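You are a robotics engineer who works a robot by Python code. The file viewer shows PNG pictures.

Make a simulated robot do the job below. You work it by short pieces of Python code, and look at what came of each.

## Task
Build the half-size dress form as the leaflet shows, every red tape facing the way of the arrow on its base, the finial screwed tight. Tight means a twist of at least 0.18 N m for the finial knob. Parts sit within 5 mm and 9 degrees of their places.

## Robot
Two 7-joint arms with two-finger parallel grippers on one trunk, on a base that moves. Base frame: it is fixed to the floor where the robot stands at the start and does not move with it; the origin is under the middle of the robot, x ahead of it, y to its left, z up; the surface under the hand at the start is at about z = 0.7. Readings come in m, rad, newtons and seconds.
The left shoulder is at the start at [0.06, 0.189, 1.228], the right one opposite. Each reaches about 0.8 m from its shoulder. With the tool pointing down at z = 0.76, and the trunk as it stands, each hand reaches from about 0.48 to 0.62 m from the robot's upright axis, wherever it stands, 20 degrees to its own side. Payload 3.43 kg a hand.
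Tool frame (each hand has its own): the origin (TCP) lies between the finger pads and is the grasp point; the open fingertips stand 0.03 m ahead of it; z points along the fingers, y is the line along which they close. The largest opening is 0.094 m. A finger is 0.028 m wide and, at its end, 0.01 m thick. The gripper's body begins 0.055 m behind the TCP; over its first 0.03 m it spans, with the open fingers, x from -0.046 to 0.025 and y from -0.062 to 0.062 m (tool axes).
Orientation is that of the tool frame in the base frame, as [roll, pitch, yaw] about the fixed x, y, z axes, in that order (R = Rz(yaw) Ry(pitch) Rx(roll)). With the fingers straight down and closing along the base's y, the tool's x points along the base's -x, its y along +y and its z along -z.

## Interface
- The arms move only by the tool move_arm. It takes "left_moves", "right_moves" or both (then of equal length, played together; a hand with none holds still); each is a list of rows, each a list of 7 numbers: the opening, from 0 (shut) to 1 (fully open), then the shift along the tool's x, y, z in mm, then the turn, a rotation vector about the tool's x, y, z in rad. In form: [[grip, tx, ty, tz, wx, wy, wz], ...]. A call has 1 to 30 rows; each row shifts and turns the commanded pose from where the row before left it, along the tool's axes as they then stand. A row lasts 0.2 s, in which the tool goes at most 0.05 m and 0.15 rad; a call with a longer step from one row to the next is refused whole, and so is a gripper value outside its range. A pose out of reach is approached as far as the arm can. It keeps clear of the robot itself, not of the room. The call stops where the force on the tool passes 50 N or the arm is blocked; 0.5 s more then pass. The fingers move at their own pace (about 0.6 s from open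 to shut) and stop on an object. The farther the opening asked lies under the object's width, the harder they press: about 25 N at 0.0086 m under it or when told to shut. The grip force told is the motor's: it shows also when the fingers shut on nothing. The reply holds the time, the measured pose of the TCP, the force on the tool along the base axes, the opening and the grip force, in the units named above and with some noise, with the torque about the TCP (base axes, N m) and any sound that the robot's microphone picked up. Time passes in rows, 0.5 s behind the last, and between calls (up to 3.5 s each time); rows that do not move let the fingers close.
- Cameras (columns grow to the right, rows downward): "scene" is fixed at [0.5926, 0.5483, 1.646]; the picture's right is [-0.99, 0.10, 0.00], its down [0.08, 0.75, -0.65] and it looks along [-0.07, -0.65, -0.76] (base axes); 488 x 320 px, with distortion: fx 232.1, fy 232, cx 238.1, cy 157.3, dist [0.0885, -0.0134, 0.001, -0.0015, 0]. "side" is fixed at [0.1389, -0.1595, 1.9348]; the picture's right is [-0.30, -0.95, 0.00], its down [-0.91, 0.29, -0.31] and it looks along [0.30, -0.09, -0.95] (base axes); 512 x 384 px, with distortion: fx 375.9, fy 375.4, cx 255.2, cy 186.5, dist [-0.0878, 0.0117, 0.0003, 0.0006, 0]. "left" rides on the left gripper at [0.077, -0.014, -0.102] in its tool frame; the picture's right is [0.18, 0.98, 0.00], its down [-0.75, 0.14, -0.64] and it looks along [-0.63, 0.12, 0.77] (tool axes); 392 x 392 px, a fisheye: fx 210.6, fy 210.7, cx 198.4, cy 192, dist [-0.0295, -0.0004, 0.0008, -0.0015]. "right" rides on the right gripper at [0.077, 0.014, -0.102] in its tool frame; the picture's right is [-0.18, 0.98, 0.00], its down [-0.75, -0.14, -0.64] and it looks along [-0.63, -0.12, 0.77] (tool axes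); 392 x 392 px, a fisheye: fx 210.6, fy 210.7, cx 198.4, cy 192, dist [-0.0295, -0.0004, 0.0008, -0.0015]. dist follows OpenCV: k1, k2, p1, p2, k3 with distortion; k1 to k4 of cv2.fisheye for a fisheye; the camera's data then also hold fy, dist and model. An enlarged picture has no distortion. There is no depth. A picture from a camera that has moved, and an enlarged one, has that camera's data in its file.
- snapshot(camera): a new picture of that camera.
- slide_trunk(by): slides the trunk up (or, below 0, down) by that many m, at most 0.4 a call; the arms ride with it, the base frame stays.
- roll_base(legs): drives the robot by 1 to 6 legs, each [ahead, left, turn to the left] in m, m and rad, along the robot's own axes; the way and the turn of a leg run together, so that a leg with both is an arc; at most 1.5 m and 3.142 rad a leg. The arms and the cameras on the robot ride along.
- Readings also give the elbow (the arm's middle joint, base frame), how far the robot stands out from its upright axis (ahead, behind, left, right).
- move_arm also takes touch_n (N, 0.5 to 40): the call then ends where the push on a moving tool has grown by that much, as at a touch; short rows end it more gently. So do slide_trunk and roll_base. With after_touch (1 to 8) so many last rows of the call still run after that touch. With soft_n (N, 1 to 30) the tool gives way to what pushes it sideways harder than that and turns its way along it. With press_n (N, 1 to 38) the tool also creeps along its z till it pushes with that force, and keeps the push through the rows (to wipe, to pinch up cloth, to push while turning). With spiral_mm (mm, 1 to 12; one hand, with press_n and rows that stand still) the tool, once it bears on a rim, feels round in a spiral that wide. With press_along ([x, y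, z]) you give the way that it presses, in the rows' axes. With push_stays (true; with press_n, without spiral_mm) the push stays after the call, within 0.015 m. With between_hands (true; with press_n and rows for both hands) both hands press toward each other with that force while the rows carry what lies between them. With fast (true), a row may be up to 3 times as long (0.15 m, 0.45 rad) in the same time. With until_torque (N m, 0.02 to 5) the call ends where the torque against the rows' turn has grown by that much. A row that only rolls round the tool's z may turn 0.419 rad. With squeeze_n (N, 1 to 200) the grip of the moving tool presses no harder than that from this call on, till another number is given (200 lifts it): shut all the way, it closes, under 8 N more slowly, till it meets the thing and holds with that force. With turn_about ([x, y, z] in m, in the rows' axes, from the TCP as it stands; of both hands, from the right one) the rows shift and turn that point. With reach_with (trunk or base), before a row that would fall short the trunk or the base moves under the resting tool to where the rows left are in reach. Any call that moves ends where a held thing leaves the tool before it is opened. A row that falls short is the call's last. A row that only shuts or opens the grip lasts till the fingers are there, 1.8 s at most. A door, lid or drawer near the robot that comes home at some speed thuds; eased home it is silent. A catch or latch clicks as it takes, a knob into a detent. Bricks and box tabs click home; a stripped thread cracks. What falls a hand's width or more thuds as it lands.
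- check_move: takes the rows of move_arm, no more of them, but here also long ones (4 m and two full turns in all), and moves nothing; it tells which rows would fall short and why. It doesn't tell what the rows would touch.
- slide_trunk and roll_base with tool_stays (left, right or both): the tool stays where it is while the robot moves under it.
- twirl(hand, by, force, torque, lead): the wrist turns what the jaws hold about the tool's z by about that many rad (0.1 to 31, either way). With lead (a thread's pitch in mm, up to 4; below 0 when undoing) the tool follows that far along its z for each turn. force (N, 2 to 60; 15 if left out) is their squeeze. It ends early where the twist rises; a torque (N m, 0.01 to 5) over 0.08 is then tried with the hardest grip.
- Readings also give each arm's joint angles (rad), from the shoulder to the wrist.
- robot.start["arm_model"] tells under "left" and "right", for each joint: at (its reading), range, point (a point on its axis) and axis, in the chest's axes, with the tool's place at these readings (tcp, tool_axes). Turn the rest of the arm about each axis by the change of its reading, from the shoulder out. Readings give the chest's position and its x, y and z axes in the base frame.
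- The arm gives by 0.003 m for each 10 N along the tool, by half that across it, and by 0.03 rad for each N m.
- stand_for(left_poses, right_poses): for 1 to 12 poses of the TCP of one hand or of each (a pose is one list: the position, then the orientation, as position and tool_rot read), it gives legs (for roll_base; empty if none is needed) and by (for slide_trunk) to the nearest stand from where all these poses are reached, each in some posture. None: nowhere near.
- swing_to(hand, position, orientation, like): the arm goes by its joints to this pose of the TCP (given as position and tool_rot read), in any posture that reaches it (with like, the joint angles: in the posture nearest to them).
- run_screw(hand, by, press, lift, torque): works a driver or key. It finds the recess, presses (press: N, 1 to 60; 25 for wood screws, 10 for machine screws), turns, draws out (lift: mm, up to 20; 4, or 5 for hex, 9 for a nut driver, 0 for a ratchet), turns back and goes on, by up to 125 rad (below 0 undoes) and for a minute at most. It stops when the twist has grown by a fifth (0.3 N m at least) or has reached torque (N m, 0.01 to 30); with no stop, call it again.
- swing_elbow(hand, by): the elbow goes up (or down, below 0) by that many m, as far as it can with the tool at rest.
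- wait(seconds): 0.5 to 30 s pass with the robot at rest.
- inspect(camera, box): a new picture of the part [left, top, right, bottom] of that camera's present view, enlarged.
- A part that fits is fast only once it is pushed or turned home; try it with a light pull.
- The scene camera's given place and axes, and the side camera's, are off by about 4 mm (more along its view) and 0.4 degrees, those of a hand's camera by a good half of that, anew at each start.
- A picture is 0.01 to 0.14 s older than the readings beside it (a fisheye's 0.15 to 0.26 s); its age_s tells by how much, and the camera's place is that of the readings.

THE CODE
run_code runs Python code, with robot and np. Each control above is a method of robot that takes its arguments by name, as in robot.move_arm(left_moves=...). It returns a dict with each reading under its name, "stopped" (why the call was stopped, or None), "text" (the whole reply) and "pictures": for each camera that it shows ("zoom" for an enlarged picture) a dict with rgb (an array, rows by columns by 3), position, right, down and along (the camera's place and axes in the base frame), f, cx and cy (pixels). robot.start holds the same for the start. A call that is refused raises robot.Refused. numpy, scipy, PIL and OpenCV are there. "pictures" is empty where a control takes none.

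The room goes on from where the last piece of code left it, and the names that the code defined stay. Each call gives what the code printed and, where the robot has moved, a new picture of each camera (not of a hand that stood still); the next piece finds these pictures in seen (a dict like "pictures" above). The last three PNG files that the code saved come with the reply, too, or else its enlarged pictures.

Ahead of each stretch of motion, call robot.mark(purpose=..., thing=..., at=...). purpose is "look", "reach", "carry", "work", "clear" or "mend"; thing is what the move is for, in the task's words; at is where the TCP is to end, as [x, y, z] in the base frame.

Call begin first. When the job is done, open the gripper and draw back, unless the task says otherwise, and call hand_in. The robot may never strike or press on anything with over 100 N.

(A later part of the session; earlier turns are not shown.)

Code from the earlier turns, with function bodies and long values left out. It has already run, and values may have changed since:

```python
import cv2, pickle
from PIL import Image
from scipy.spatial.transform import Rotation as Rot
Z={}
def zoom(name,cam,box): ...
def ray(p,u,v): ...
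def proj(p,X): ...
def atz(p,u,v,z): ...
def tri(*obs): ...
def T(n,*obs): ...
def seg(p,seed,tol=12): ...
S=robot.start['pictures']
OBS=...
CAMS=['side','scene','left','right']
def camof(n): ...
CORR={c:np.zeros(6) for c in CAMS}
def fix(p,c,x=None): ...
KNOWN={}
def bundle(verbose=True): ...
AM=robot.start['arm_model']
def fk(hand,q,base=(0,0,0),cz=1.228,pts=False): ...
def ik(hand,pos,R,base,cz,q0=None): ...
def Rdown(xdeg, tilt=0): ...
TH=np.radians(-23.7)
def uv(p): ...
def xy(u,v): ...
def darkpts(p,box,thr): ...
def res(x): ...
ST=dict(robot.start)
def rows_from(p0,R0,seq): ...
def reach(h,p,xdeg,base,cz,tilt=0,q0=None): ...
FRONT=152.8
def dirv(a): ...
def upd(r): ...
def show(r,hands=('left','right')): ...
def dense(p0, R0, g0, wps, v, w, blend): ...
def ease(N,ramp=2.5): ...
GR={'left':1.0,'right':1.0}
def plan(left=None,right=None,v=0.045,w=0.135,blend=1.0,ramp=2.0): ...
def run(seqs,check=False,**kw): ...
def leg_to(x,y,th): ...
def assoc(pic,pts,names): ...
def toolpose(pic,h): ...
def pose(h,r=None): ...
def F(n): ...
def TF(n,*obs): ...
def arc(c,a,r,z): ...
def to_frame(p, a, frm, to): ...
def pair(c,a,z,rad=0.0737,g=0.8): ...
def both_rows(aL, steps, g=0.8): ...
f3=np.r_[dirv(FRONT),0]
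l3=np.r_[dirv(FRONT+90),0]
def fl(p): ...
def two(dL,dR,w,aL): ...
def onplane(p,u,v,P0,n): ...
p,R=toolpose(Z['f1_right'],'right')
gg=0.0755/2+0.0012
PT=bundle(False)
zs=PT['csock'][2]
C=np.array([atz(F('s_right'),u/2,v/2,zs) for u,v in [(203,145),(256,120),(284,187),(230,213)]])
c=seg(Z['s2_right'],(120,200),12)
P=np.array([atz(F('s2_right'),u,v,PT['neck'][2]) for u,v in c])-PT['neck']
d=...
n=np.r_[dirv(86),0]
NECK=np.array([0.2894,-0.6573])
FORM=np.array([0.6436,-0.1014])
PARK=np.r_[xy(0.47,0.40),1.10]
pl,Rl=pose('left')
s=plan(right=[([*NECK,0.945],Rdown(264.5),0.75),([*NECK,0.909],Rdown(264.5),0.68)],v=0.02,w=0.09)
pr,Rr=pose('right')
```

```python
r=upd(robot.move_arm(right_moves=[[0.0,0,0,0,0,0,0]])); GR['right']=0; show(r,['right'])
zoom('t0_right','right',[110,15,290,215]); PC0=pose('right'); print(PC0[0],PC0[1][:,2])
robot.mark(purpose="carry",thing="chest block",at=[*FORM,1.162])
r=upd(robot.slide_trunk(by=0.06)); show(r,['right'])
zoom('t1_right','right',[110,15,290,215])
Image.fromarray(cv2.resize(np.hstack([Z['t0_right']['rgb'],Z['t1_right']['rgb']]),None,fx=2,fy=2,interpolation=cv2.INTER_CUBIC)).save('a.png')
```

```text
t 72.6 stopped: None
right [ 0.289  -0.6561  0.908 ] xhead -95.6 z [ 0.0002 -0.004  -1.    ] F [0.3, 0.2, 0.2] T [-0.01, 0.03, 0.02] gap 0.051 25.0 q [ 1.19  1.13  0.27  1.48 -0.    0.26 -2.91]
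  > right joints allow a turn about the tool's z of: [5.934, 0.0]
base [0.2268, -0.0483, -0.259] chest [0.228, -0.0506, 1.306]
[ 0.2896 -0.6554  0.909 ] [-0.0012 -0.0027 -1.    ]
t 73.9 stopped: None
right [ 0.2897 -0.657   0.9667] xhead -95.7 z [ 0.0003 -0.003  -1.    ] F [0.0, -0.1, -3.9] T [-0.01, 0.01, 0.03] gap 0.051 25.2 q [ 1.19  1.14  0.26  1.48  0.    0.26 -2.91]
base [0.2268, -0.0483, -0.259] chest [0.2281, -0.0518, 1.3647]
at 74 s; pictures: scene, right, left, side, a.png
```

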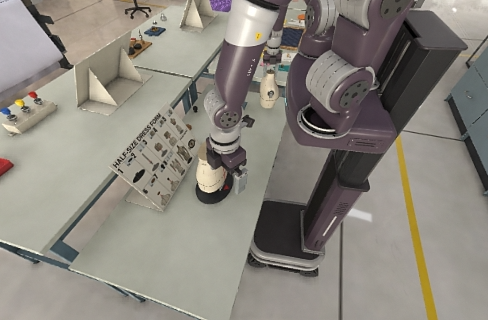

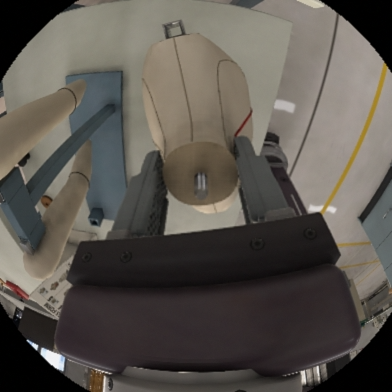

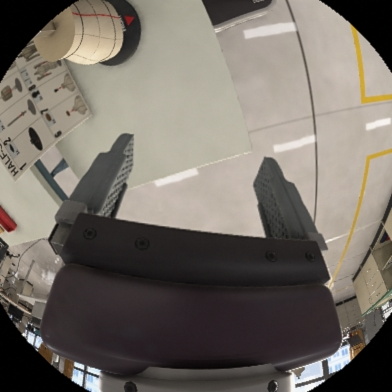

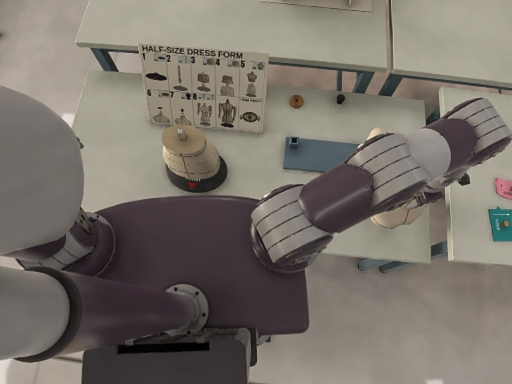

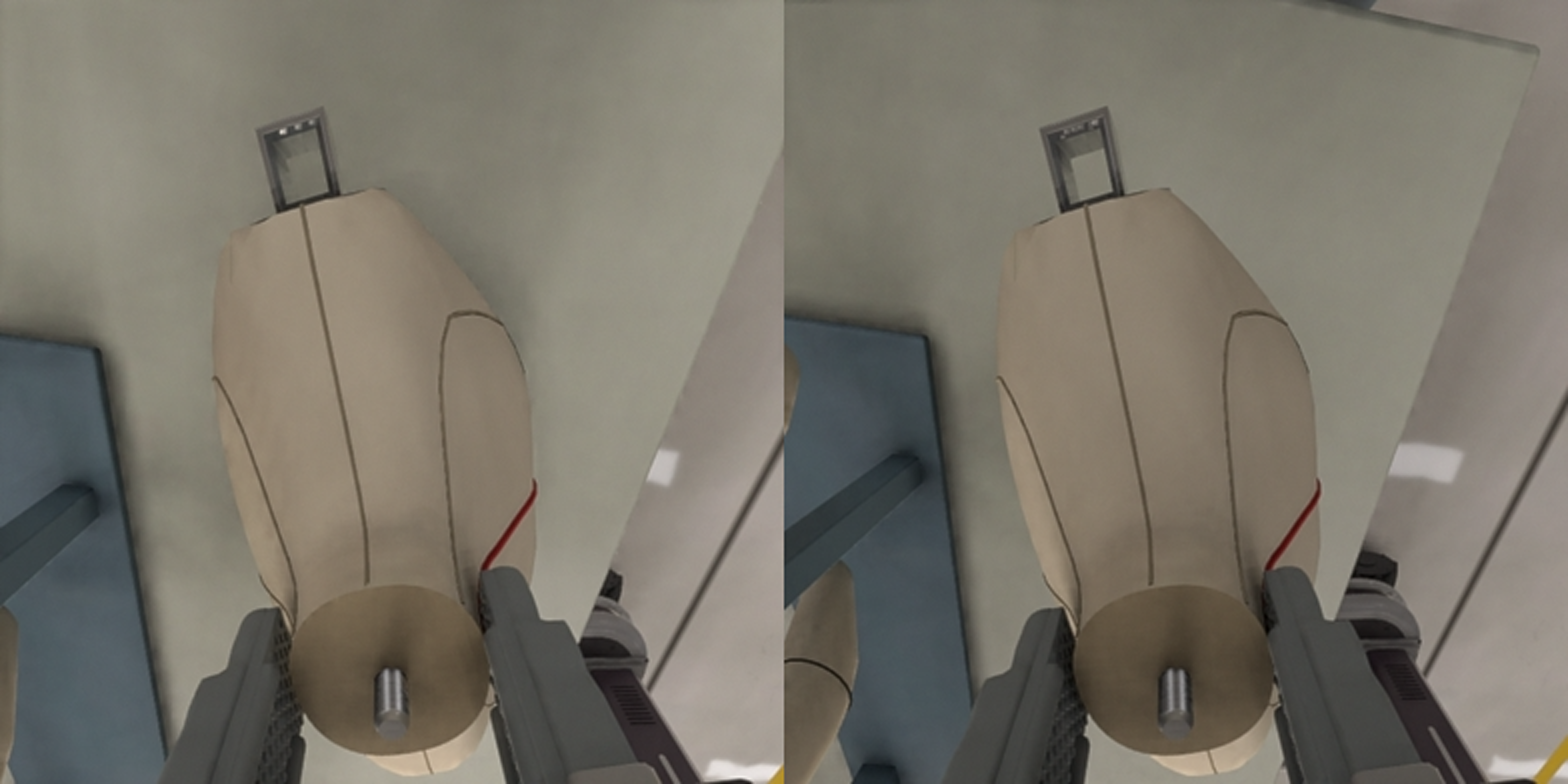

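```python
p0,R0=PC0
sb=R0.T@(atz(F('t0_right'),390/2,680/2,PT['neck'][2])-p0); stp=R0.T@(atz(F('t0_right'),392.5/2,725/2,PT['stud'][2])-p0); print(sb,stp)
C=np.array([atz(F('t0_right'),u/2,v/2,zs) for u,v in [(256,130),(324,107),(341,194),(275,213)]]); d=(p0+R0@stp)-C.mean(0); print(C.mean(0),'front',np.degrees(np.arctan2(d[1],d[0]))+90,np.linalg.norm(d[:2]),np.degrees(np.arctan2(R0[1,0],R0[0,0]))+360)
A_top=TF('armA top',('arms_side',170,85),('arms_scene',198,92))
B_top=TF('armB top',('arms_side',438,108),('arms_scene',231,40))
TF('redA',('arms_side',174,58),('arms_scene',181,97)); TF('redB',('arms_side',435,83),('arms_scene',215,45))
TF('tipA',('arms_side',45,222),('arms_scene',168,280))
TF('pegB',('arms_side',372,115),('arms_scene',225,58))
zoom('u_right','right',[0,70,130,290])
```

```text
[0.0021 0.0013 0.0049] [ 0.0027  0.0017 -0.0124]
[ 0.2814 -0.7535  0.8308] front 176.28519238294788 0.09587016184270218 264.2239676621754
armA top [ 0.4745 -0.6215  1.0091] [0.2 0.2]
armB top [ 0.4255 -0.7374  1.007 ] [0.8 0.8]
redA [ 0.4915 -0.6352  0.9969] [0.2 0.2]
redB [ 0.4418 -0.7491  0.9959] [0.2 0.2]
tipA [ 0.5094 -0.646   0.7484] [0. 0.]
pegB [ 0.4347 -0.7114  0.9991] [0.2 0.2]
at 74 s; pictures: 243_zoom.png
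```

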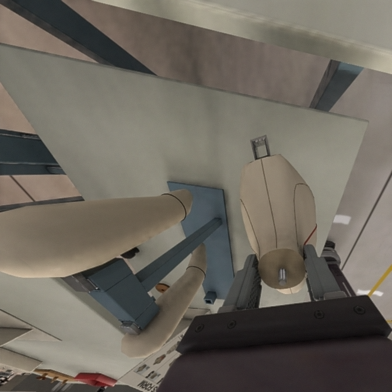

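```python
ax_t=np.array([0.0025,0.0015,0.0]); Rt=Rdown(FRONT+87.9); T_=np.r_[FORM,0]-Rt@ax_t
pr,Rr=pose('right')
Rw=[([0.30,-0.63,1.16],Rdown(262),0),([0.35,-0.56,1.25],Rdown(258),0),([0.52,-0.35,1.25],Rdown(249),0),([*T_[:2],1.24],Rt,0),([*T_[:2],1.223],Rt,0,0.02)]
s=plan(right=Rw,v=0.038,ramp=3); print(np.array([x[0] for x in s['right']])); r=run(s,check=True)
if 'every row' in r['text']: r=run(s)
```

```text
[[ 0.2899 -0.6564  0.9746]
 [ 0.2909 -0.6537  0.9932]
 [ 0.2926 -0.6493  1.0241]
 [ 0.2946 -0.6441  1.0612]
 [ 0.2966 -0.6388  1.0983]
 [ 0.2993 -0.6327  1.135 ]
 [ 0.3069 -0.6206  1.1678]
 [ 0.3202 -0.6017  1.1963]
 [ 0.3353 -0.5806  1.2234]
 [ 0.3528 -0.5572  1.2426]
 [ 0.3741 -0.5302  1.25  ]
 [ 0.3978 -0.501   1.25  ]
 [ 0.4214 -0.4718  1.25  ]
 [ 0.445  -0.4426  1.25  ]
 [ 0.4686 -0.4135  1.25  ]
 [ 0.4923 -0.3843  1.25  ]
 [ 0.5145 -0.3542  1.2497]
 [ 0.5338 -0.3223  1.2489]
 [ 0.5508 -0.2889  1.2476]
 [ 0.5677 -0.2554  1.2462]
 [ 0.5846 -0.2219  1.2449]
 [ 0.6015 -0.1884  1.2435]
 [ 0.6184 -0.1549  1.2422]
 [ 0.6344 -0.1232  1.2398]
 [ 0.6444 -0.1034  1.2343]
 [ 0.6461 -0.1     1.2263]
 [ 0.6461 -0.1     1.223 ]]
27 rows: every row is in reach
t 80.4 stopped: None
right [ 0.6427 -0.0952  1.2219] xhead -119.2 z [-0.0037 -0.0014 -1.    ] F [0.4, 0.3, -3.5] T [0.01, -0.05, 0.0] gap 0.051 24.7 q [-0.62  0.58  0.14  1.64 -0.    0.78 -0.7 ]
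  > right joints allow a turn about the tool's z of: [3.665, -2.269]
base [0.2268, -0.0483, -0.259] chest [0.2295, -0.0492, 1.3664]
at 80 s; pictures: scene, right, side
```

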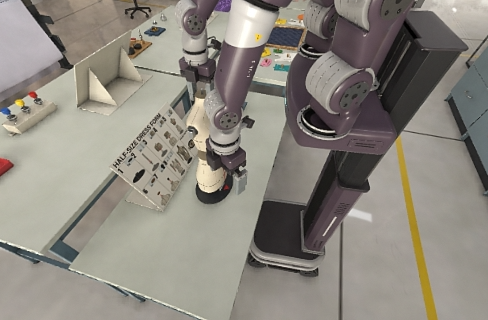

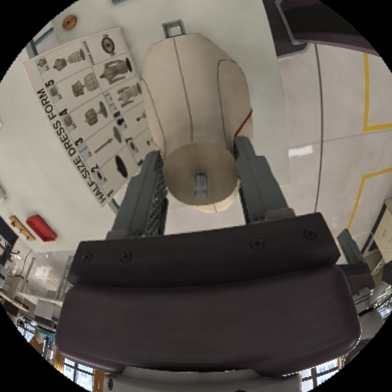

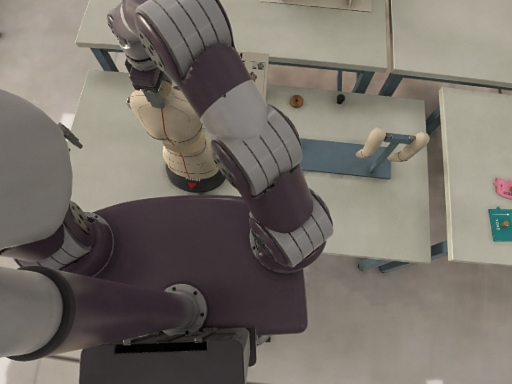

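```python
zoom('t2_right','right',[110,15,290,215]); zoom('v_left','left',[0,0,130,110]); zoom('v_side','side',[135,110,235,195])
pr,Rr=pose('right'); print(pr,Rr[:,2])
upc=PC0[1].T@[0,0,1.]; top=pr+Rr@(ax_t+[0,0,0.005]); bot=top-0.202*(Rr@upc); print('top',fl(top),top[2],'bottom',fl(bot),bot[2])
Image.fromarray(np.hstack([Z['t1_right']['rgb'],Z['t2_right']['rgb']])).save('a.png')
Image.fromarray(cv2.resize(Z['v_left']['rgb'],None,fx=2,fy=2,interpolation=cv2.INTER_CUBIC)).save('b.png')
Image.fromarray(cv2.resize(Z['v_side']['rgb'],None,fx=2,fy=2,interpolation=cv2.INTER_CUBIC)).save('c.png')
print(proj(F('v_side'),[bot+0.046*f3,np.r_[FORM,.955]+0.046*f3])*2)
```

```text
[ 0.6436 -0.0947  1.2222] [-0.0012 -0.0012 -1.    ]
top [ 4.7 -3.5] 1.2171717863719251 bottom [ 4.5 -3.7] 1.015171527811925
[[410.2076 324.3059]
 [464.5114 391.7099]]
at 80 s; pictures: a.png, b.png, c.png
```

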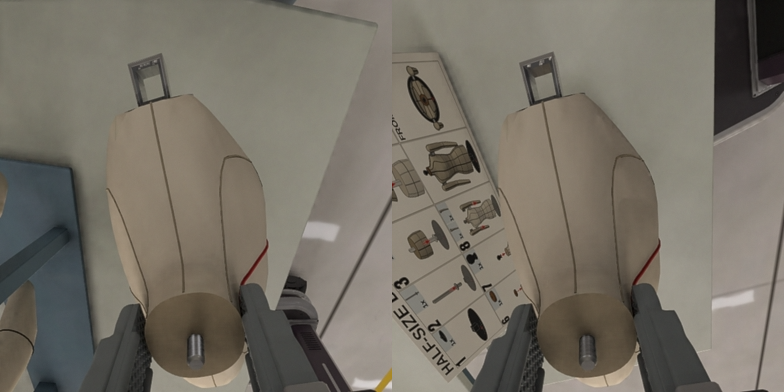

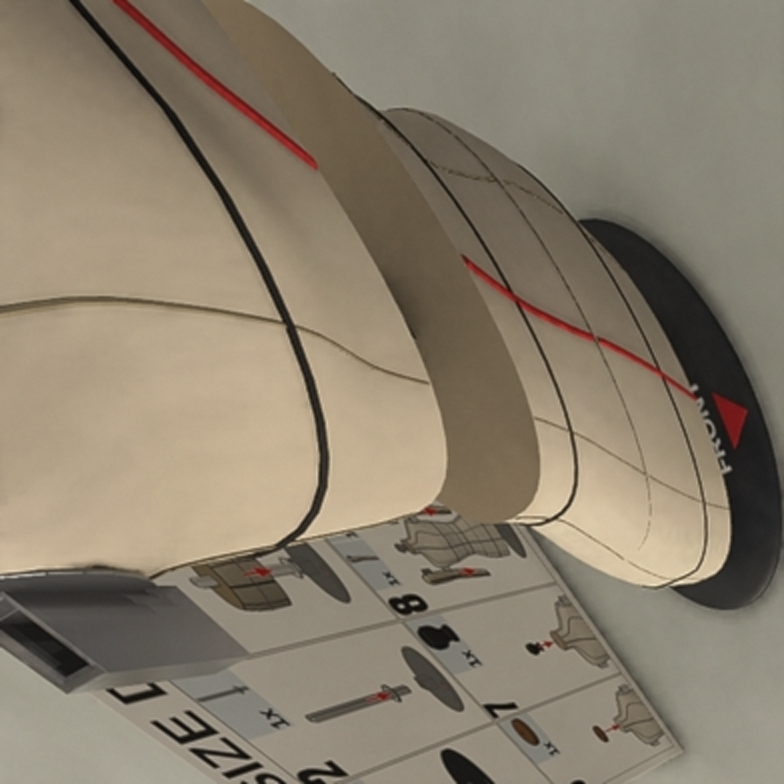

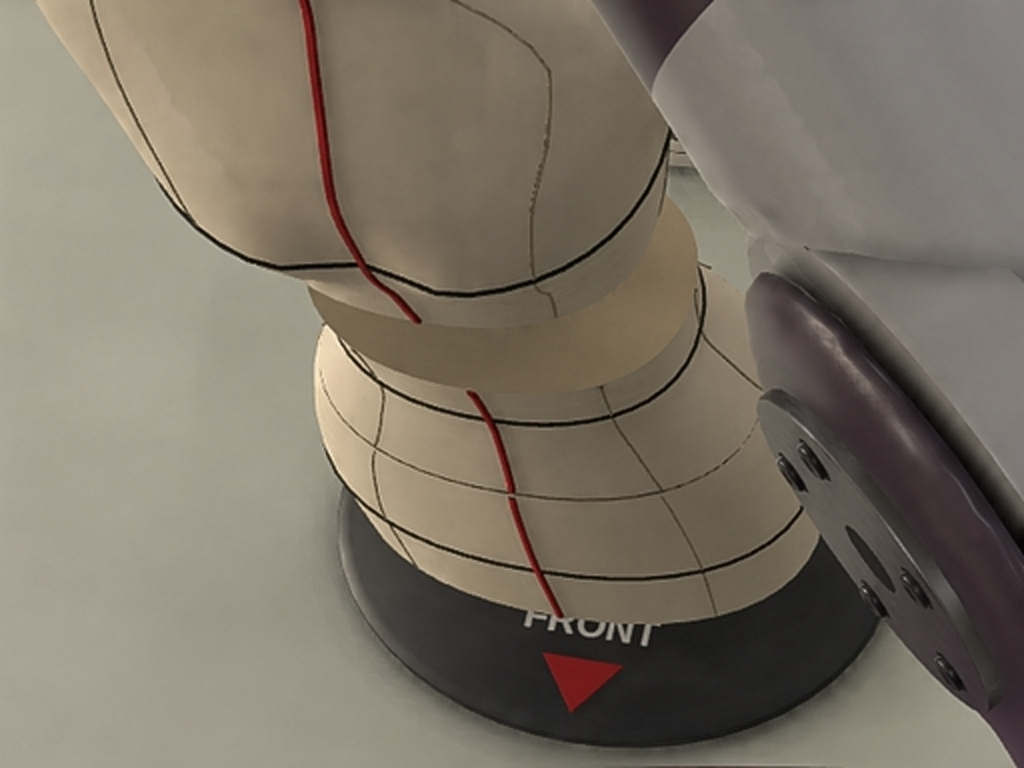

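```python
a=TF('chest tape end',('v_left',317/2,164/2),('v_side',419/2,321.5/2)); b=TF('waist tape end',('v_left',464/2,259/2),('v_side',471/2,392.5/2))
print(fl(a),a[2],fl(b),b[2],fl(a)-fl(b))
```

```text
chest tape end [ 0.6009 -0.0774  1.013 ] [0.6 0.6]
waist tape end [ 0.602  -0.0821  0.9541] [0.3 0.3]
[48.9 -1.8] 1.01299651909186 [45.9  1.9] 0.9540606691010578 [ 3.  -3.7]
at 80 s; pictures: none, as the robot has not moved
```

```python
cor=-0.0036*f3+0.0038*l3
seq=[(pr+cor*0.55+[0,0,-0.001],Rr,0),(pr+cor+[0,0,-0.004],Rr,0)]+[(pr+cor+[0,0,-z],Rr,0) for z in np.linspace(0.008,0.068,14)]
r=run({'right':seq},touch_n=8)
p2,R2=pose('right'); print(p2,R2[:,2],fl(p2+R2@ax_t),pr[2]-p2[2])
zoom('w_side','side',[135,110,235,195]); zoom('w_left','left',[0,0,130,110])
```

```text
t 84.1 stopped: stopped in row 16 (right hand): the force on the tool changed by as much as was asked; the commanded pose now lies on the row's line, as far along as the tool got
right [ 0.6461 -0.1004  1.1642] xhead -119.2 z [-0.005   0.0005 -1.    ] F [0.8, -0.7, -1.4] T [0.07, -0.04, -0.02] gap 0.051 24.7 q [-0.6   0.67  0.2   1.62  0.    0.65 -0.72]
  > right joints allow a turn about the tool's z of: [3.665, -2.269]
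  > stopped in row 16 (right hand): the force on the tool changed by as much as was asked; the commanded pose now lies on the row's line, as far along as the tool got
base [0.2268, -0.0483, -0.259] chest [0.2299, -0.0491, 1.3664]
[ 0.6454 -0.0991  1.165 ] [-0.0039  0.0006 -1.    ] [ 1.  -0.4] 0.057136483523768655
at 84 s; pictures: scene, right, side, 258_zoom.png, 259_zoom.png
```

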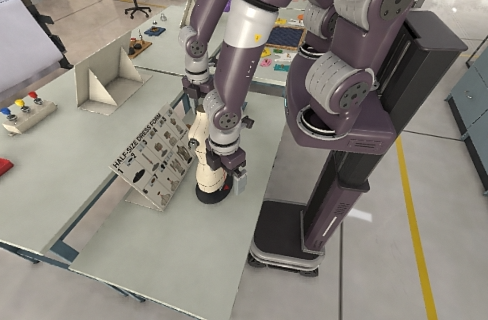

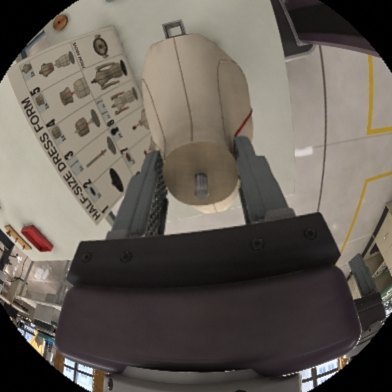

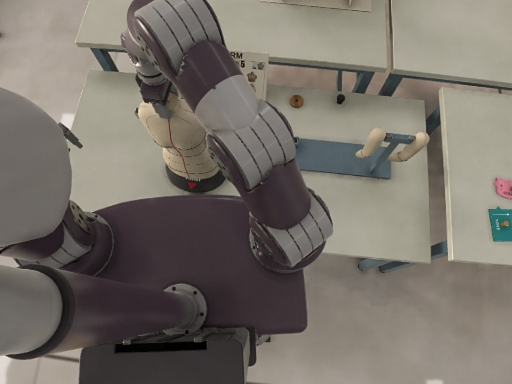

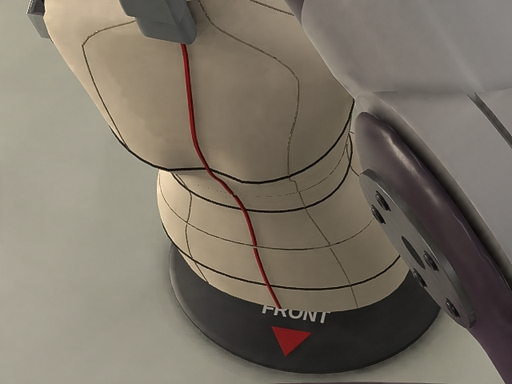

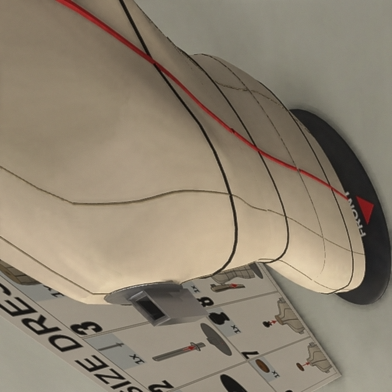

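```python
S0s=fix(S['side'],'side'); S0c=fix(S['scene'],'scene')
for n,a,b in [('leaf TR',(269,54),(163,103)),('leaf BR',(263,132),(202,146)),('leaf TL',(138,42),(110,165)),('leaf BL',(150,124),(163,212))]:
    X,e=tri((S0s,*a),(S0c,*b)); print(n,X,uv(X),e)
CAP=PT['cap'].copy(); FIN=PT['fin'].copy(); print(uv(CAP),uv(FIN),uv(A_top),uv(B_top),uv(FORM))
def maxreach(dz):
    best=0
    m=AM['right']
    for d in np.arange(0.25,0.6,0.005):
        q,e,er=ik('right',np.array([0.06+d,-0.189,1.228+dz-0.205]),Rdown(180),(0,0,0),1.228,q0=[0,.6,0,1.5,0,.9,0])
        if e<3e-4 and er<2e-3: best=d
    return best
print([(dz,round(maxreach(dz),3)) for dz in (-0.35,-0.32,-0.28,-0.24,0.15,0.18,0.21,0.24)])
```

```text
leaf TR [ 0.8569 -0.4329  0.9503] [ 0.9587 -0.052 ] [0.0063 0.0063]
leaf BR [ 0.7064 -0.3688  0.7055] [ 0.7951 -0.0538] [0.0023 0.0023]
leaf TL [ 1.0054 -0.0462  0.9715] [0.9392 0.3618] [0.0017 0.0017]
leaf BL [0.8741 0.0157 0.6967] [0.7941 0.3657] [0.0016 0.0016]
[ 0.9387 -0.1662] [ 0.956  -0.3265] [ 0.6843 -0.3784] [ 0.686  -0.5042] [0.6301 0.1658]
[(-0.35, np.float64(0.475)), (-0.32, np.float64(0.5)), (-0.28, np.float64(0.52)), (-0.24, np.float64(0.54)), (0.15, np.float64(0.395)), (0.18, np.float64(0.32)), (0.21, 0), (0.24, 0)]
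at 84 s; pictures: none, as the robot has not moved
```

```python
zoom('robot2_scene','scene',[240,120,420,290])
Image.fromarray(cv2.resize(Z['robot2_scene']['rgb'],None,fx=2,fy=2,interpolation=cv2.INTER_CUBIC)).save('a.png')
im=cv2.resize(Z['robot2_scene']['rgb'],None,fx=2,fy=2,interpolation=cv2.INTER_CUBIC).copy()
B=np.array(ST['robot x, y, heading']); Rb=Rot.from_euler('z',B[2]).as_matrix()
for z,col in [(0.7,(255,0,0)),(0.18,(0,255,0))]:
    for x in np.arange(-0.2,0.26,0.05):
        for y in (-0.1,0,0.1) if z>0.5 else (-0.2,-0.1,0,0.1,0.2):
            q=proj(F('robot2_scene'),Rb@[x,y,z]+[B[0],B[1],0])[0]*2
            cv2.circle(im,tuple(int(t) for t in q),4 if abs(x)<1e-6 else 2,col,-1)
Image.fromarray(im).save('a.png')
```

```text
at 84 s; pictures: a.png
```

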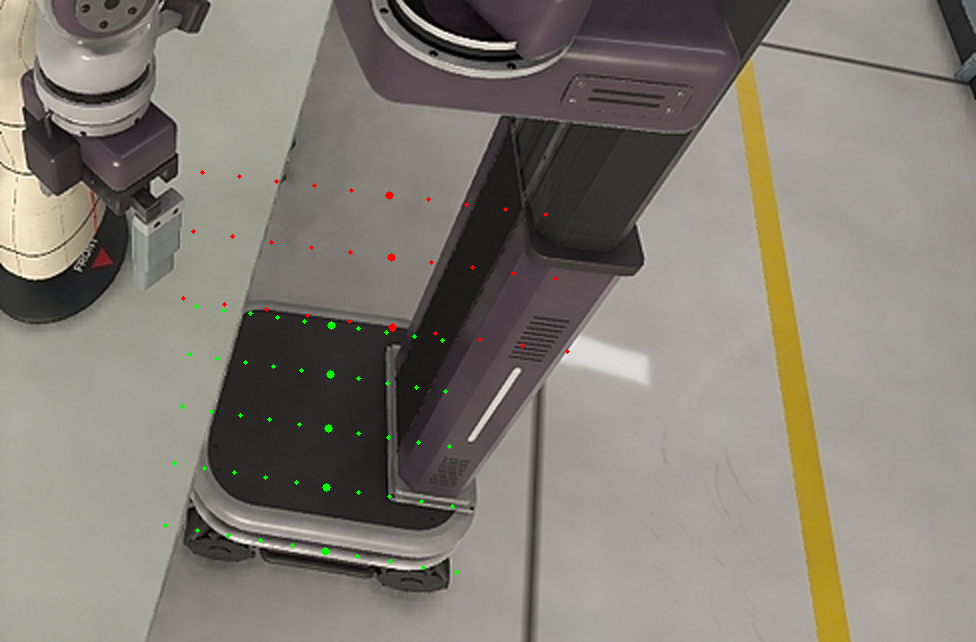

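```python
S3=np.array([*xy(0.338,-0.075),TH+np.radians(45)]); print(S3)
pr,Rr=pose('right')
robot.mark(purpose="clear",thing="chest block",at=[float(pr[0]),float(pr[1]),1.228])
r=upd(robot.move_arm(right_moves=[[0.72,0,0,0,0,0,0]])); GR['right']=0.72
s=plan(right=[([*pr[:2],1.228],Rr,0.72)],v=0.03); r=run(s)
zoom('x_right','right',[110,15,290,215]); zoom('x2_right','right',[165,110,235,180])
robot.mark(purpose="reach",thing="neck cap",at=[float(CAP[0]),float(CAP[1]),0.734])
r=upd(robot.roll_base(legs=[leg_to(*S3)],tool_stays="right")); show(r)
```

```text
[ 0.2793 -0.2045  0.3718]
t 85.9 stopped: None
right [ 0.6438 -0.1004  1.2269] xhead -119.2 z [-0.0055 -0.0004 -1.    ] F [0.6, -0.5, 1.1] T [0.0, -0.02, 0.03] gap 0.0678 0.0 q [-0.6   0.56  0.15  1.63  0.    0.8  -0.72]
  > right joints allow a turn about the tool's z of: [3.665, -2.269]
base [0.2268, -0.0483, -0.259] chest [0.2292, -0.049, 1.3664]
t 91.5 stopped: None
left [0.4332 0.1948 1.1581] xhead -108.3 z [ 0.0082 -0.0027 -1.    ] F [-0.5, -0.9, -0.1] T [0.03, 0.01, -0.01] gap 0.0939 0.1 q [ 0.5  -0.03  0.86  1.97  0.02  0.34  0.35]
right [ 0.642  -0.0948  1.2273] xhead -118.6 z [-0.0038 -0.0036 -1.    ] F [0.1, 0.2, -0.7] T [-0.05, 0.03, -0.02] gap 0.0678 0.1 q [-0.45  0.32  0.25  1.94  0.    0.63 -0.24]
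base [0.2795, -0.1986, 0.379] chest [0.2792, -0.2017, 1.365]
at 91 s; pictures: scene, right, left, side, 267_zoom.png, 268_zoom.png
```

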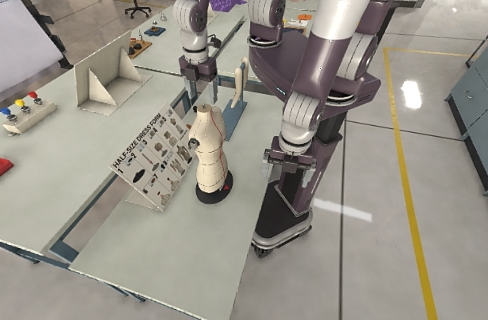

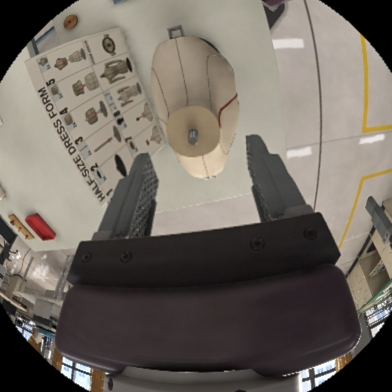

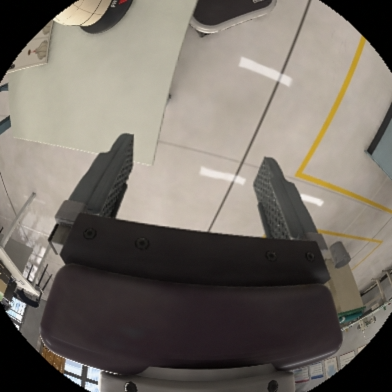

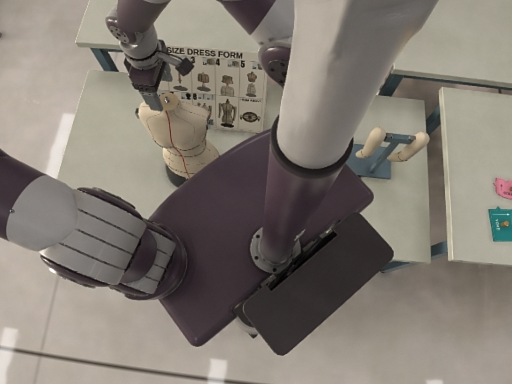

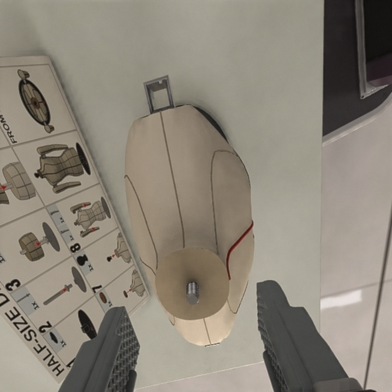

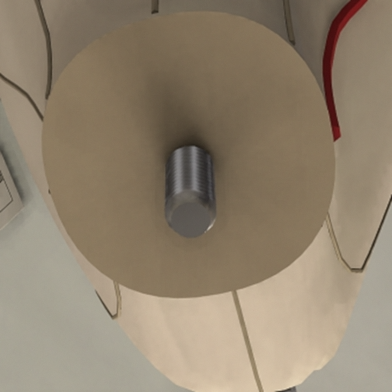

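```python
zoom('y_right','right',[160,100,230,170]); zoom('y2_right','right',[110,15,290,215]); zoom('y_scene','scene',[178,95,238,160]); zoom('y_side','side',[128,80,218,140])
Image.fromarray(cv2.resize(np.hstack([Z['y_right']['rgb'],Z['y2_right']['rgb']]),None,fx=2,fy=2,interpolation=cv2.INTER_CUBIC)).save('a.png')
Image.fromarray(cv2.resize(Z['y_scene']['rgb'],None,fx=2,fy=2,interpolation=cv2.INTER_CUBIC)).save('b.png')
Image.fromarray(cv2.resize(Z['y_side']['rgb'],None,fx=2,fy=2,interpolation=cv2.INTER_CUBIC)).save('c.png')
for z in (1.174,1.1765,1.179): print(z,fl(atz(F('x2_right'),191,217,z)))
```

```text
1.174 [ 0.  -3.3]
1.1765 [ 0.3 -2. ]
1.179 [ 0.6 -0.7]
at 91 s; pictures: a.png, b.png, c.png
```

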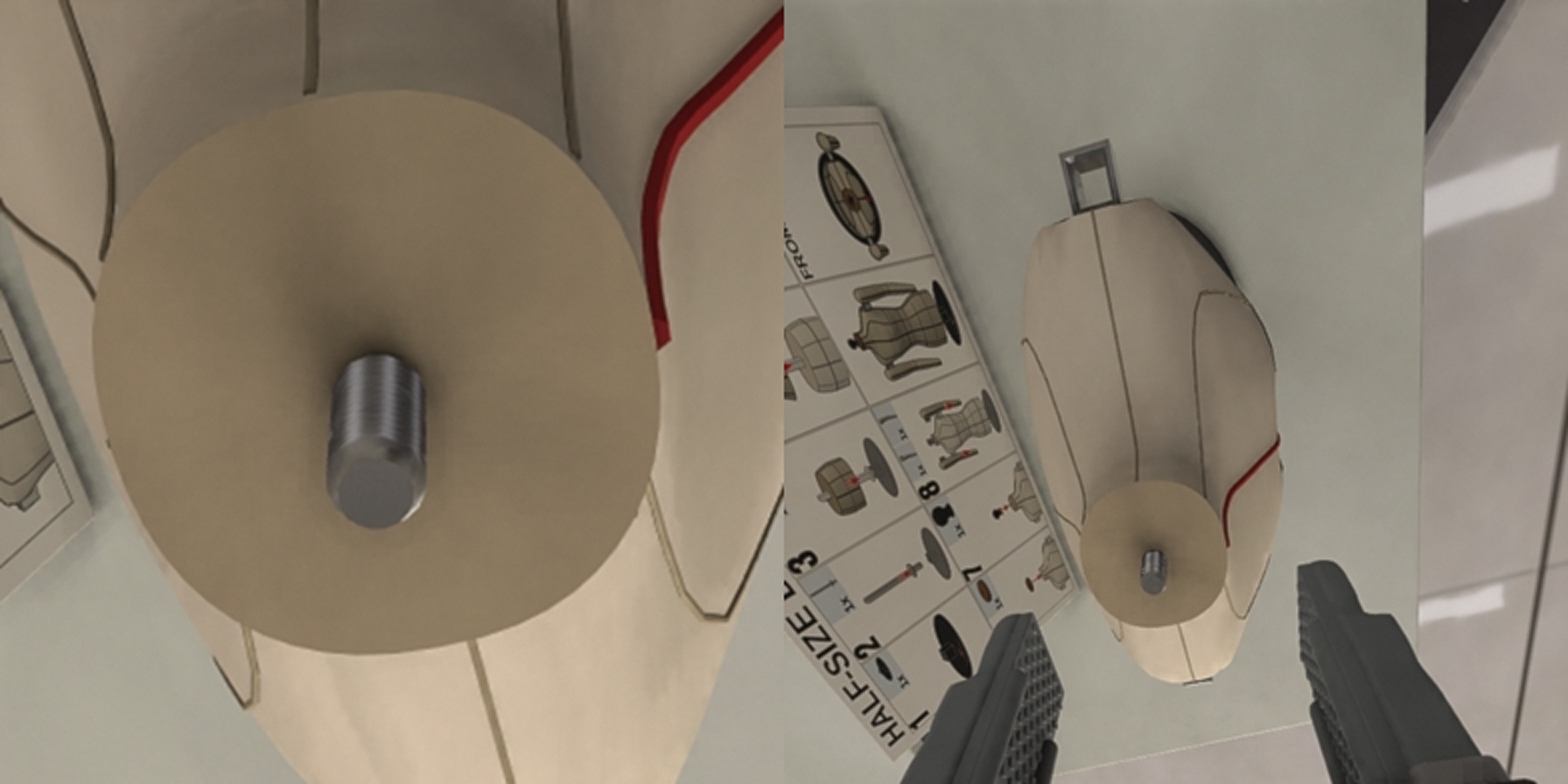

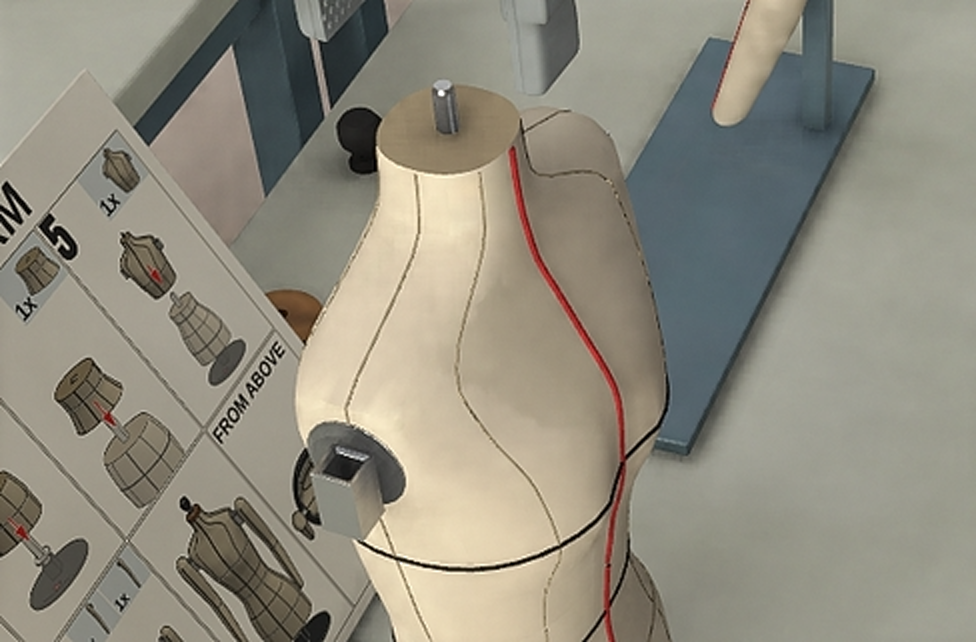

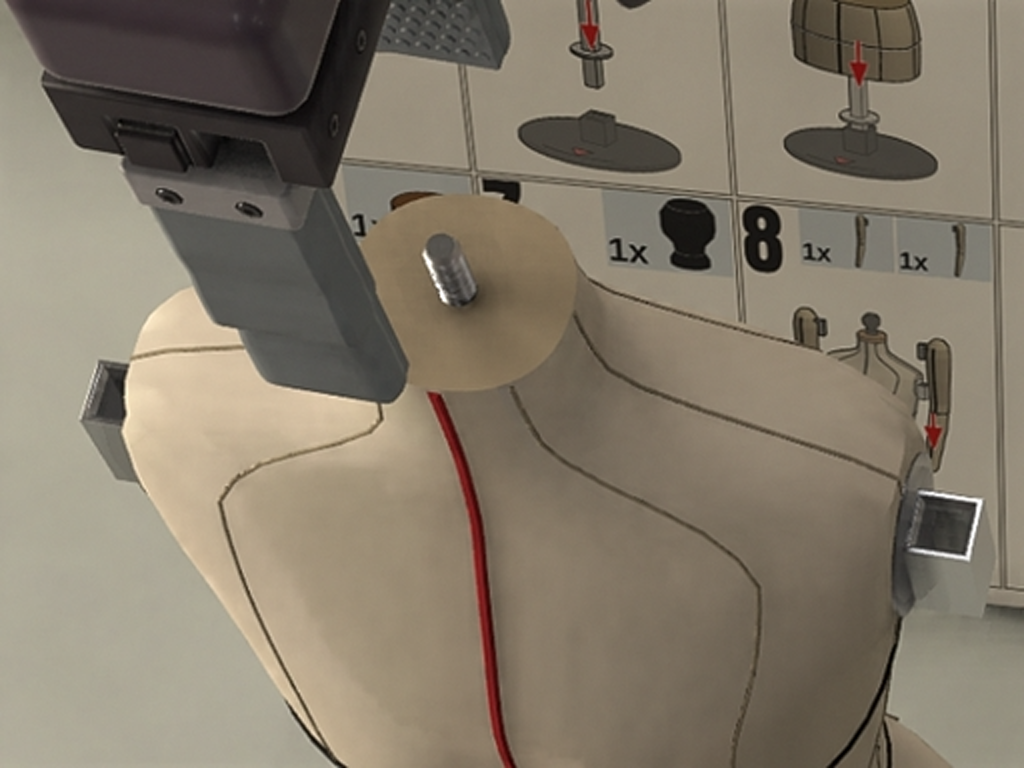

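```python
OBS['stud2']=[('y_right',378/2,493/2),('y_scene',442/2,85/2),('y_side',441/2,247/2),('x2_right',191,217)]
OBS['neck2']=[('y_right',379/2,399/2),('y_scene',447/2,127/2),('y_side',459/2,289/2)]
OBS['sockA']=[('y2_right',(1090-784)/2,178/2),('y_side',942/2,525/2)]
OBS['sockB']=[('y_scene',341/2,464/2),('y_side',112/2,391/2),('w_left',151,308)]
OBS['tape2']=[('y_right',663/2,347/2),('y_scene',512/2,148/2),('y_side',434/2,394/2)]
PT=bundle(False)
for c in CAMS: print(c,CORR[c]*1000)
for n in ['stud2','neck2','sockA','sockB','tape2','cap','fin']: print(n,PT[n],fl(PT[n]),[np.round(proj(F(a),PT[n])[0]-[u,v],1).tolist() for a,u,v in OBS[n]])
CAP=PT['cap'].copy(); FIN=PT['fin'].copy()
Rc=Rdown(240.7)
Rw=[(np.r_[xy(0.74,0.0),1.21],Rc,0.72),(np.r_[xy(0.89,-0.16),1.10],Rc,0.72),([*CAP[:2],0.98],Rc,0.72),([*CAP[:2],0.865],Rc,0.72)]
s=plan(right=Rw); r=run(s,check=True)
if 'every row' in r['text']:
    r=run(s); r=upd(robot.slide_trunk(by=-0.085)); show(r,['right'])
```

```text
side [-2.3732  2.2788 -0.1275  0.1479  1.7367  0.5014]
scene [ 0.9858  1.2493  1.7831  3.1752 -1.9641  1.7519]
left [-0.0113 -1.9139 -1.7303  0.8645 -1.27   -2.8628]
right [-0.9639 -1.4962 -0.1986 -1.3454  1.549   1.5879]
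stud2 [ 0.6425 -0.1016  1.1775] [0.9 0.7] [[-1.1, 2.0], [0.5, 0.1], [-0.4, -0.2], [0.8, -13.2]]
neck2 [ 0.6424 -0.1019  1.1602] [0.9 1. ] [[-0.3, 0.4], [1.1, -0.1], [0.5, 1.0]]
sockA [ 0.5979 -0.1868  1.0881] [ 1.6 96.8] [[0.5, 0.3], [0.4, -0.2]]
sockB [ 0.6875 -0.0149  1.0882] [  0.5 -97. ] [[-0.1, 0.8], [0.2, 1.0], [-1.4, 1.7]]
tape2 [ 0.6216 -0.09    1.1587] [24.8 -0.1] [[0.0, -0.5], [-0.2, -0.0], [-2.3, -0.4]]
cap [ 0.7929 -0.5293  0.7107] [-328.4  312.3] [[0.3, 0.1], [-0.7, -0.2], [0.2, -0.5]]
fin [ 0.7444 -0.6831  0.7302] [-355.6  471.3] [[-0.1, 0.3], [0.3, 1.2], [0.1, 1.5], [0.2, 1.1]]
18 rows: every row is in reach
t 96.1 stopped: None
right [ 0.7906 -0.5304  0.8671] xhead -119.1 z [-0.001  -0.0006 -1.    ] F [-0.1, 0.5, -0.2] T [-0.03, 0.02, -0.03] gap 0.0678 0.0 q [ 0.8   1.45  0.32  1.05  0.    0.32 -1.48]
  > right joints allow a turn about the tool's z of: [4.363, -1.396]
base [0.2795, -0.1985, 0.379] chest [0.281, -0.2025, 1.3652]
t 97.7 stopped: None
right [ 0.7908 -0.5298  0.7809] xhead -119.1 z [-0.0028  0.0004 -1.    ] F [-0.3, -1.2, 0.8] T [0.02, 0.02, -0.03] gap 0.0678 0.0 q [ 0.8   1.47  0.29  1.07  0.    0.31 -1.48]
base [0.2795, -0.1985, 0.379] chest [0.2809, -0.2029, 1.2811]
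at 98 s; pictures: scene, right, left, side
```

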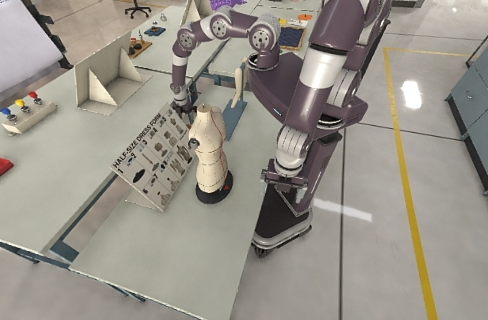

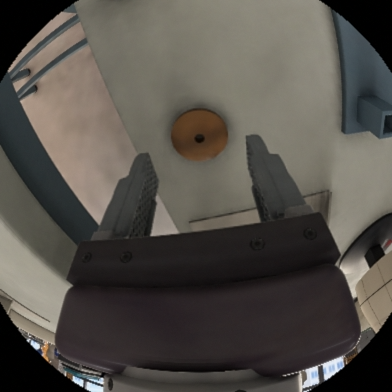

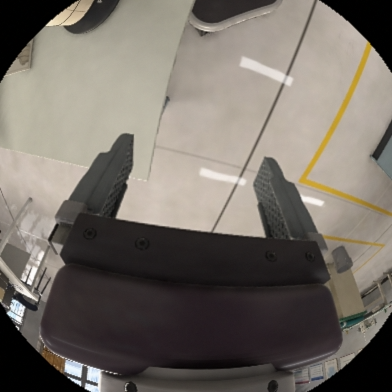

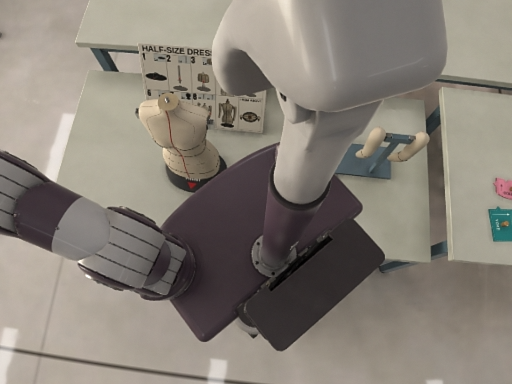

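```python
OBS['stud2']=OBS['stud2'][:3]
zoom('c_right','right',[160,95,240,175]); pr,Rr=pose('right'); print(pr,Rr[:,2])
Image.fromarray(cv2.resize(Z['c_right']['rgb'],None,fx=2,fy=2,interpolation=cv2.INTER_CUBIC)).save('a.png')
print(proj(F('c_right'),CAP)*2)
```

```text
[ 0.7905 -0.5294  0.7817] [-0.0012  0.0002 -0.9999]
[[363.9957 447.0091]]
at 98 s; pictures: a.png
```

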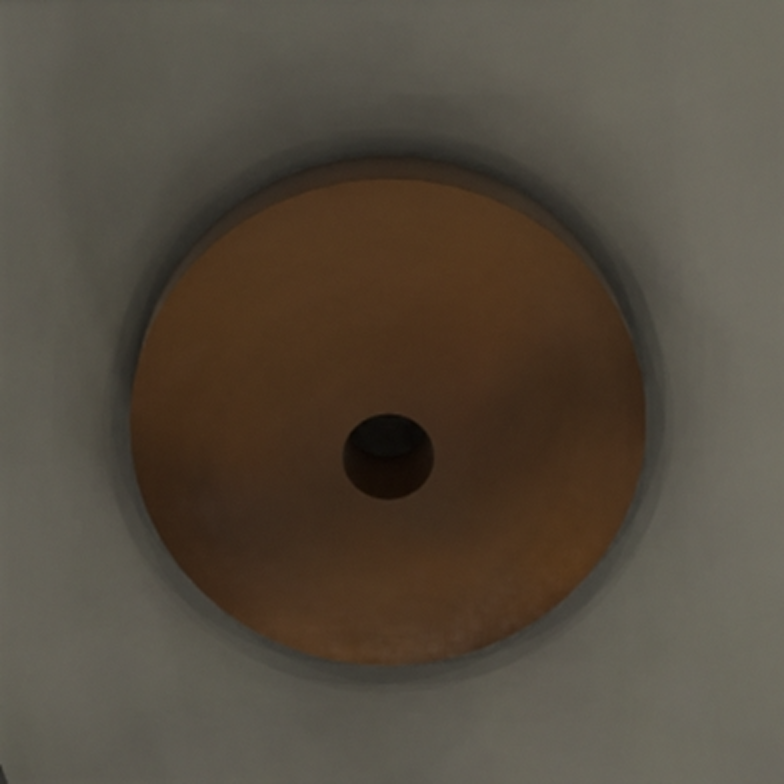

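```python
OBS['cap'].append(('c_right',388.5/2-.25,456.5/2-.25)); PT=bundle(False); print(PT['cap'],[np.round(proj(F(a),PT['cap'])[0]-[u,v],1).tolist() for a,u,v in OBS['cap']])
CAP=atz(F('c_right'),194,228,PT['cap'][2]); print(CAP)
seq=[(np.r_[CAP[:2],z],Rc,0.68) for z in np.linspace(0.774,0.7335,9)]
r=run({'right':seq},touch_n=3); pr,Rr=pose('right'); print(pr,Rr[:,2],Rr.T@(CAP-pr))
```

```text
[ 0.791  -0.5281  0.7136] [[0.0, 0.4], [-1.4, 0.3], [-0.9, -0.4], [-0.3, 0.2]]
[ 0.791  -0.5281  0.7136]
t 100.0 stopped: None
right [ 0.7901 -0.5287  0.7325] xhead -119.7 z [ 0.001   0.0006 -1.    ] F [0.6, 0.4, 0.1] T [-0.02, 0.03, 0.01] gap 0.064 0.1 q [ 0.8   1.67  0.23  0.89  0.01  0.35 -1.48]
  > right joints allow a turn about the tool's z of: [4.363, -1.396]
base [0.2795, -0.1985, 0.379] chest [0.2811, -0.2029, 1.2811]
[ 0.7906 -0.528   0.7328] [ 0.0048  0.0015 -1.    ] [-0.     -0.0003  0.0192]
at 100 s; pictures: scene, right, side
```

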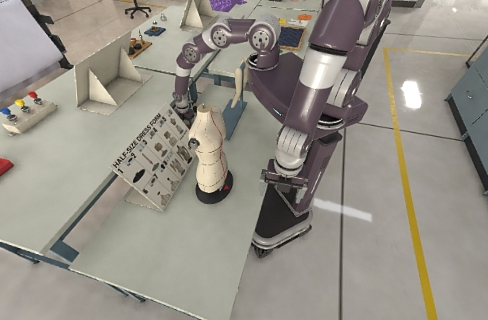

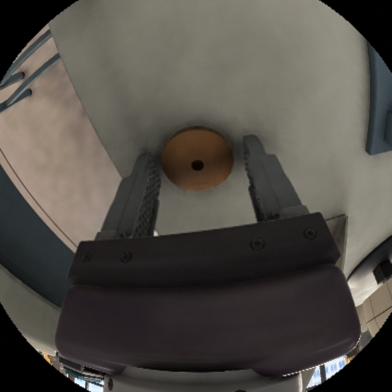

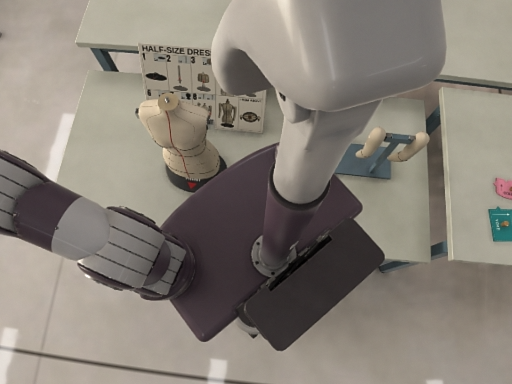

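```python
r=upd(robot.move_arm(right_moves=[[0.0,0,0,0,0,0,0]])); GR['right']=0; show(r,['right'])
zoom('d0_right','right',[150,115,250,215]); PK0=pose('right'); pr,Rr=PK0
STUD=PT['stud2'].copy(); print(STUD)
robot.mark(purpose="carry",thing="neck cap",at=[float(STUD[0]),float(STUD[1]),1.191])
Rw=[(pr+[0,0,0.12],Rc,0,0.04),(np.r_[xy(0.89,-0.16),1.05],Rc,0),(np.r_[xy(0.76,-0.01),1.215],Rc,0),([*STUD[:2],1.226],Rc,0,0.04),([*STUD[:2],1.217],Rc,0,0.015)]
s=plan(right=Rw); print(np.array([np.r_[uv(x[0]),x[0][2]] for x in s['right']])[-9:]); r=run(s,check=True)
if 'every row' in r['text']: r=run(s)
```

```text
t 100.9 stopped: None
right [ 0.7901 -0.5288  0.7324] xhead -119.6 z [-0.0013  0.003  -1.    ] F [-0.1, 0.6, -0.4] T [0.01, 0.05, 0.0] gap 0.049 25.6 q [ 0.8   1.68  0.23  0.88  0.    0.36 -1.48]
  > right joints allow a turn about the tool's z of: [4.363, -1.396]
base [0.2795, -0.1985, 0.379] chest [0.281, -0.2028, 1.2811]
[ 0.6424 -0.1017  1.1773]
[[ 0.7756 -0.0278  1.1941]
 [ 0.7532 -0.0002  1.2113]
 [ 0.7303  0.0298  1.2175]
 [ 0.7072  0.0607  1.2194]
 [ 0.6841  0.0916  1.2214]
 [ 0.661   0.1225  1.2233]
 [ 0.6407  0.1495  1.2232]
 [ 0.6291  0.1651  1.2206]
 [ 0.6291  0.1651  1.217 ]]
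22 rows: every row is in reach
t 106.4 stopped: None
right [ 0.6417 -0.0991  1.2146] xhead -119.1 z [-0.001  -0.0006 -1.    ] F [0.1, 0.3, 0.7] T [0.0, -0.02, 0.02] gap 0.049 24.9 q [-0.44  0.18  0.22  1.88  0.    0.86 -0.24]
  > right joints allow a turn about the tool's z of: [3.142, -2.793]
base [0.2795, -0.1985, 0.379] chest [0.2798, -0.2012, 1.2814]
at 106 s; pictures: scene, right, side, 289_zoom.png
```

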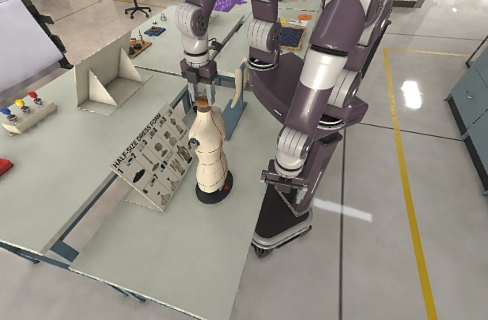

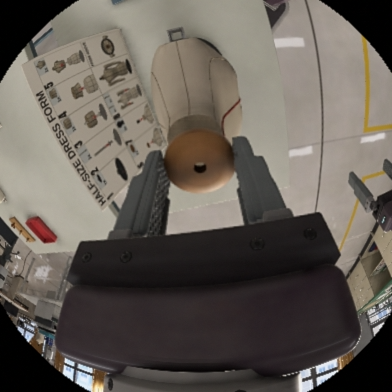

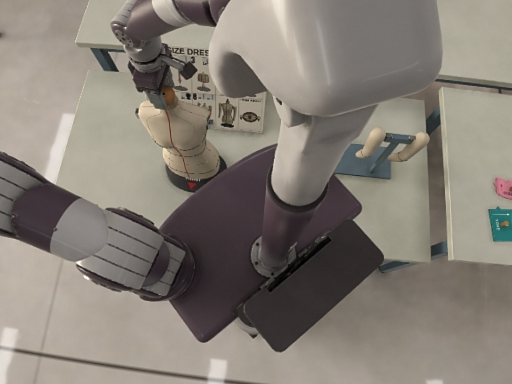

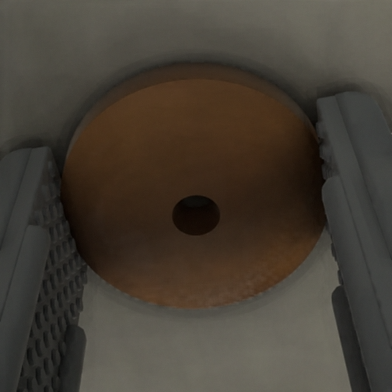

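```python
zoom('d1_right','right',[150,105,250,205]); zoom('d_scene','scene',[185,88,225,124]); zoom('d_side','side',[145,78,195,116]); pr,Rr=pose('right'); print(pr,Rr[:,2],fl(pr))
Image.fromarray(cv2.resize(Z['d1_right']['rgb'],None,fx=2,fy=2,interpolation=cv2.INTER_CUBIC)).save('a.png')
Image.fromarray(Z['d_scene']['rgb']).save('b.png'); Image.fromarray(Z['d_side']['rgb']).save('c.png')
h_t=PK0[1].T@(atz(F('d0_right'),196.3,215.3,CAP[2])-PK0[0]); print(h_t); hole=pr+Rr@h_t; print(hole,fl(hole),fl(STUD))
for n in ['d1_right','d_scene','d_side']: print(n,proj(F(n),[hole,STUD,PT['tape2']])*(2 if n=='d1_right' else 1))
```

```text
[ 0.6407 -0.0988  1.2162] [-0.0014 -0.0007 -1.    ] [ 3.8 -1. ]
[-0.0003  0.0004  0.0191]
[ 0.6405 -0.0985  1.1971] [ 4.1 -1.2] [0.9 0.8]
d1_right [[392.5326 510.9924]
 [356.5099 395.6441]
 [566.6347 279.4538]]
d_scene [[229.8676  97.8818]
 [230.763  138.1458]
 [292.052  195.3553]]
d_side [[189.7964 163.6075]
 [221.0763 199.1357]
 [210.7809 326.9308]]
at 106 s; pictures: a.png, b.png, c.png
```

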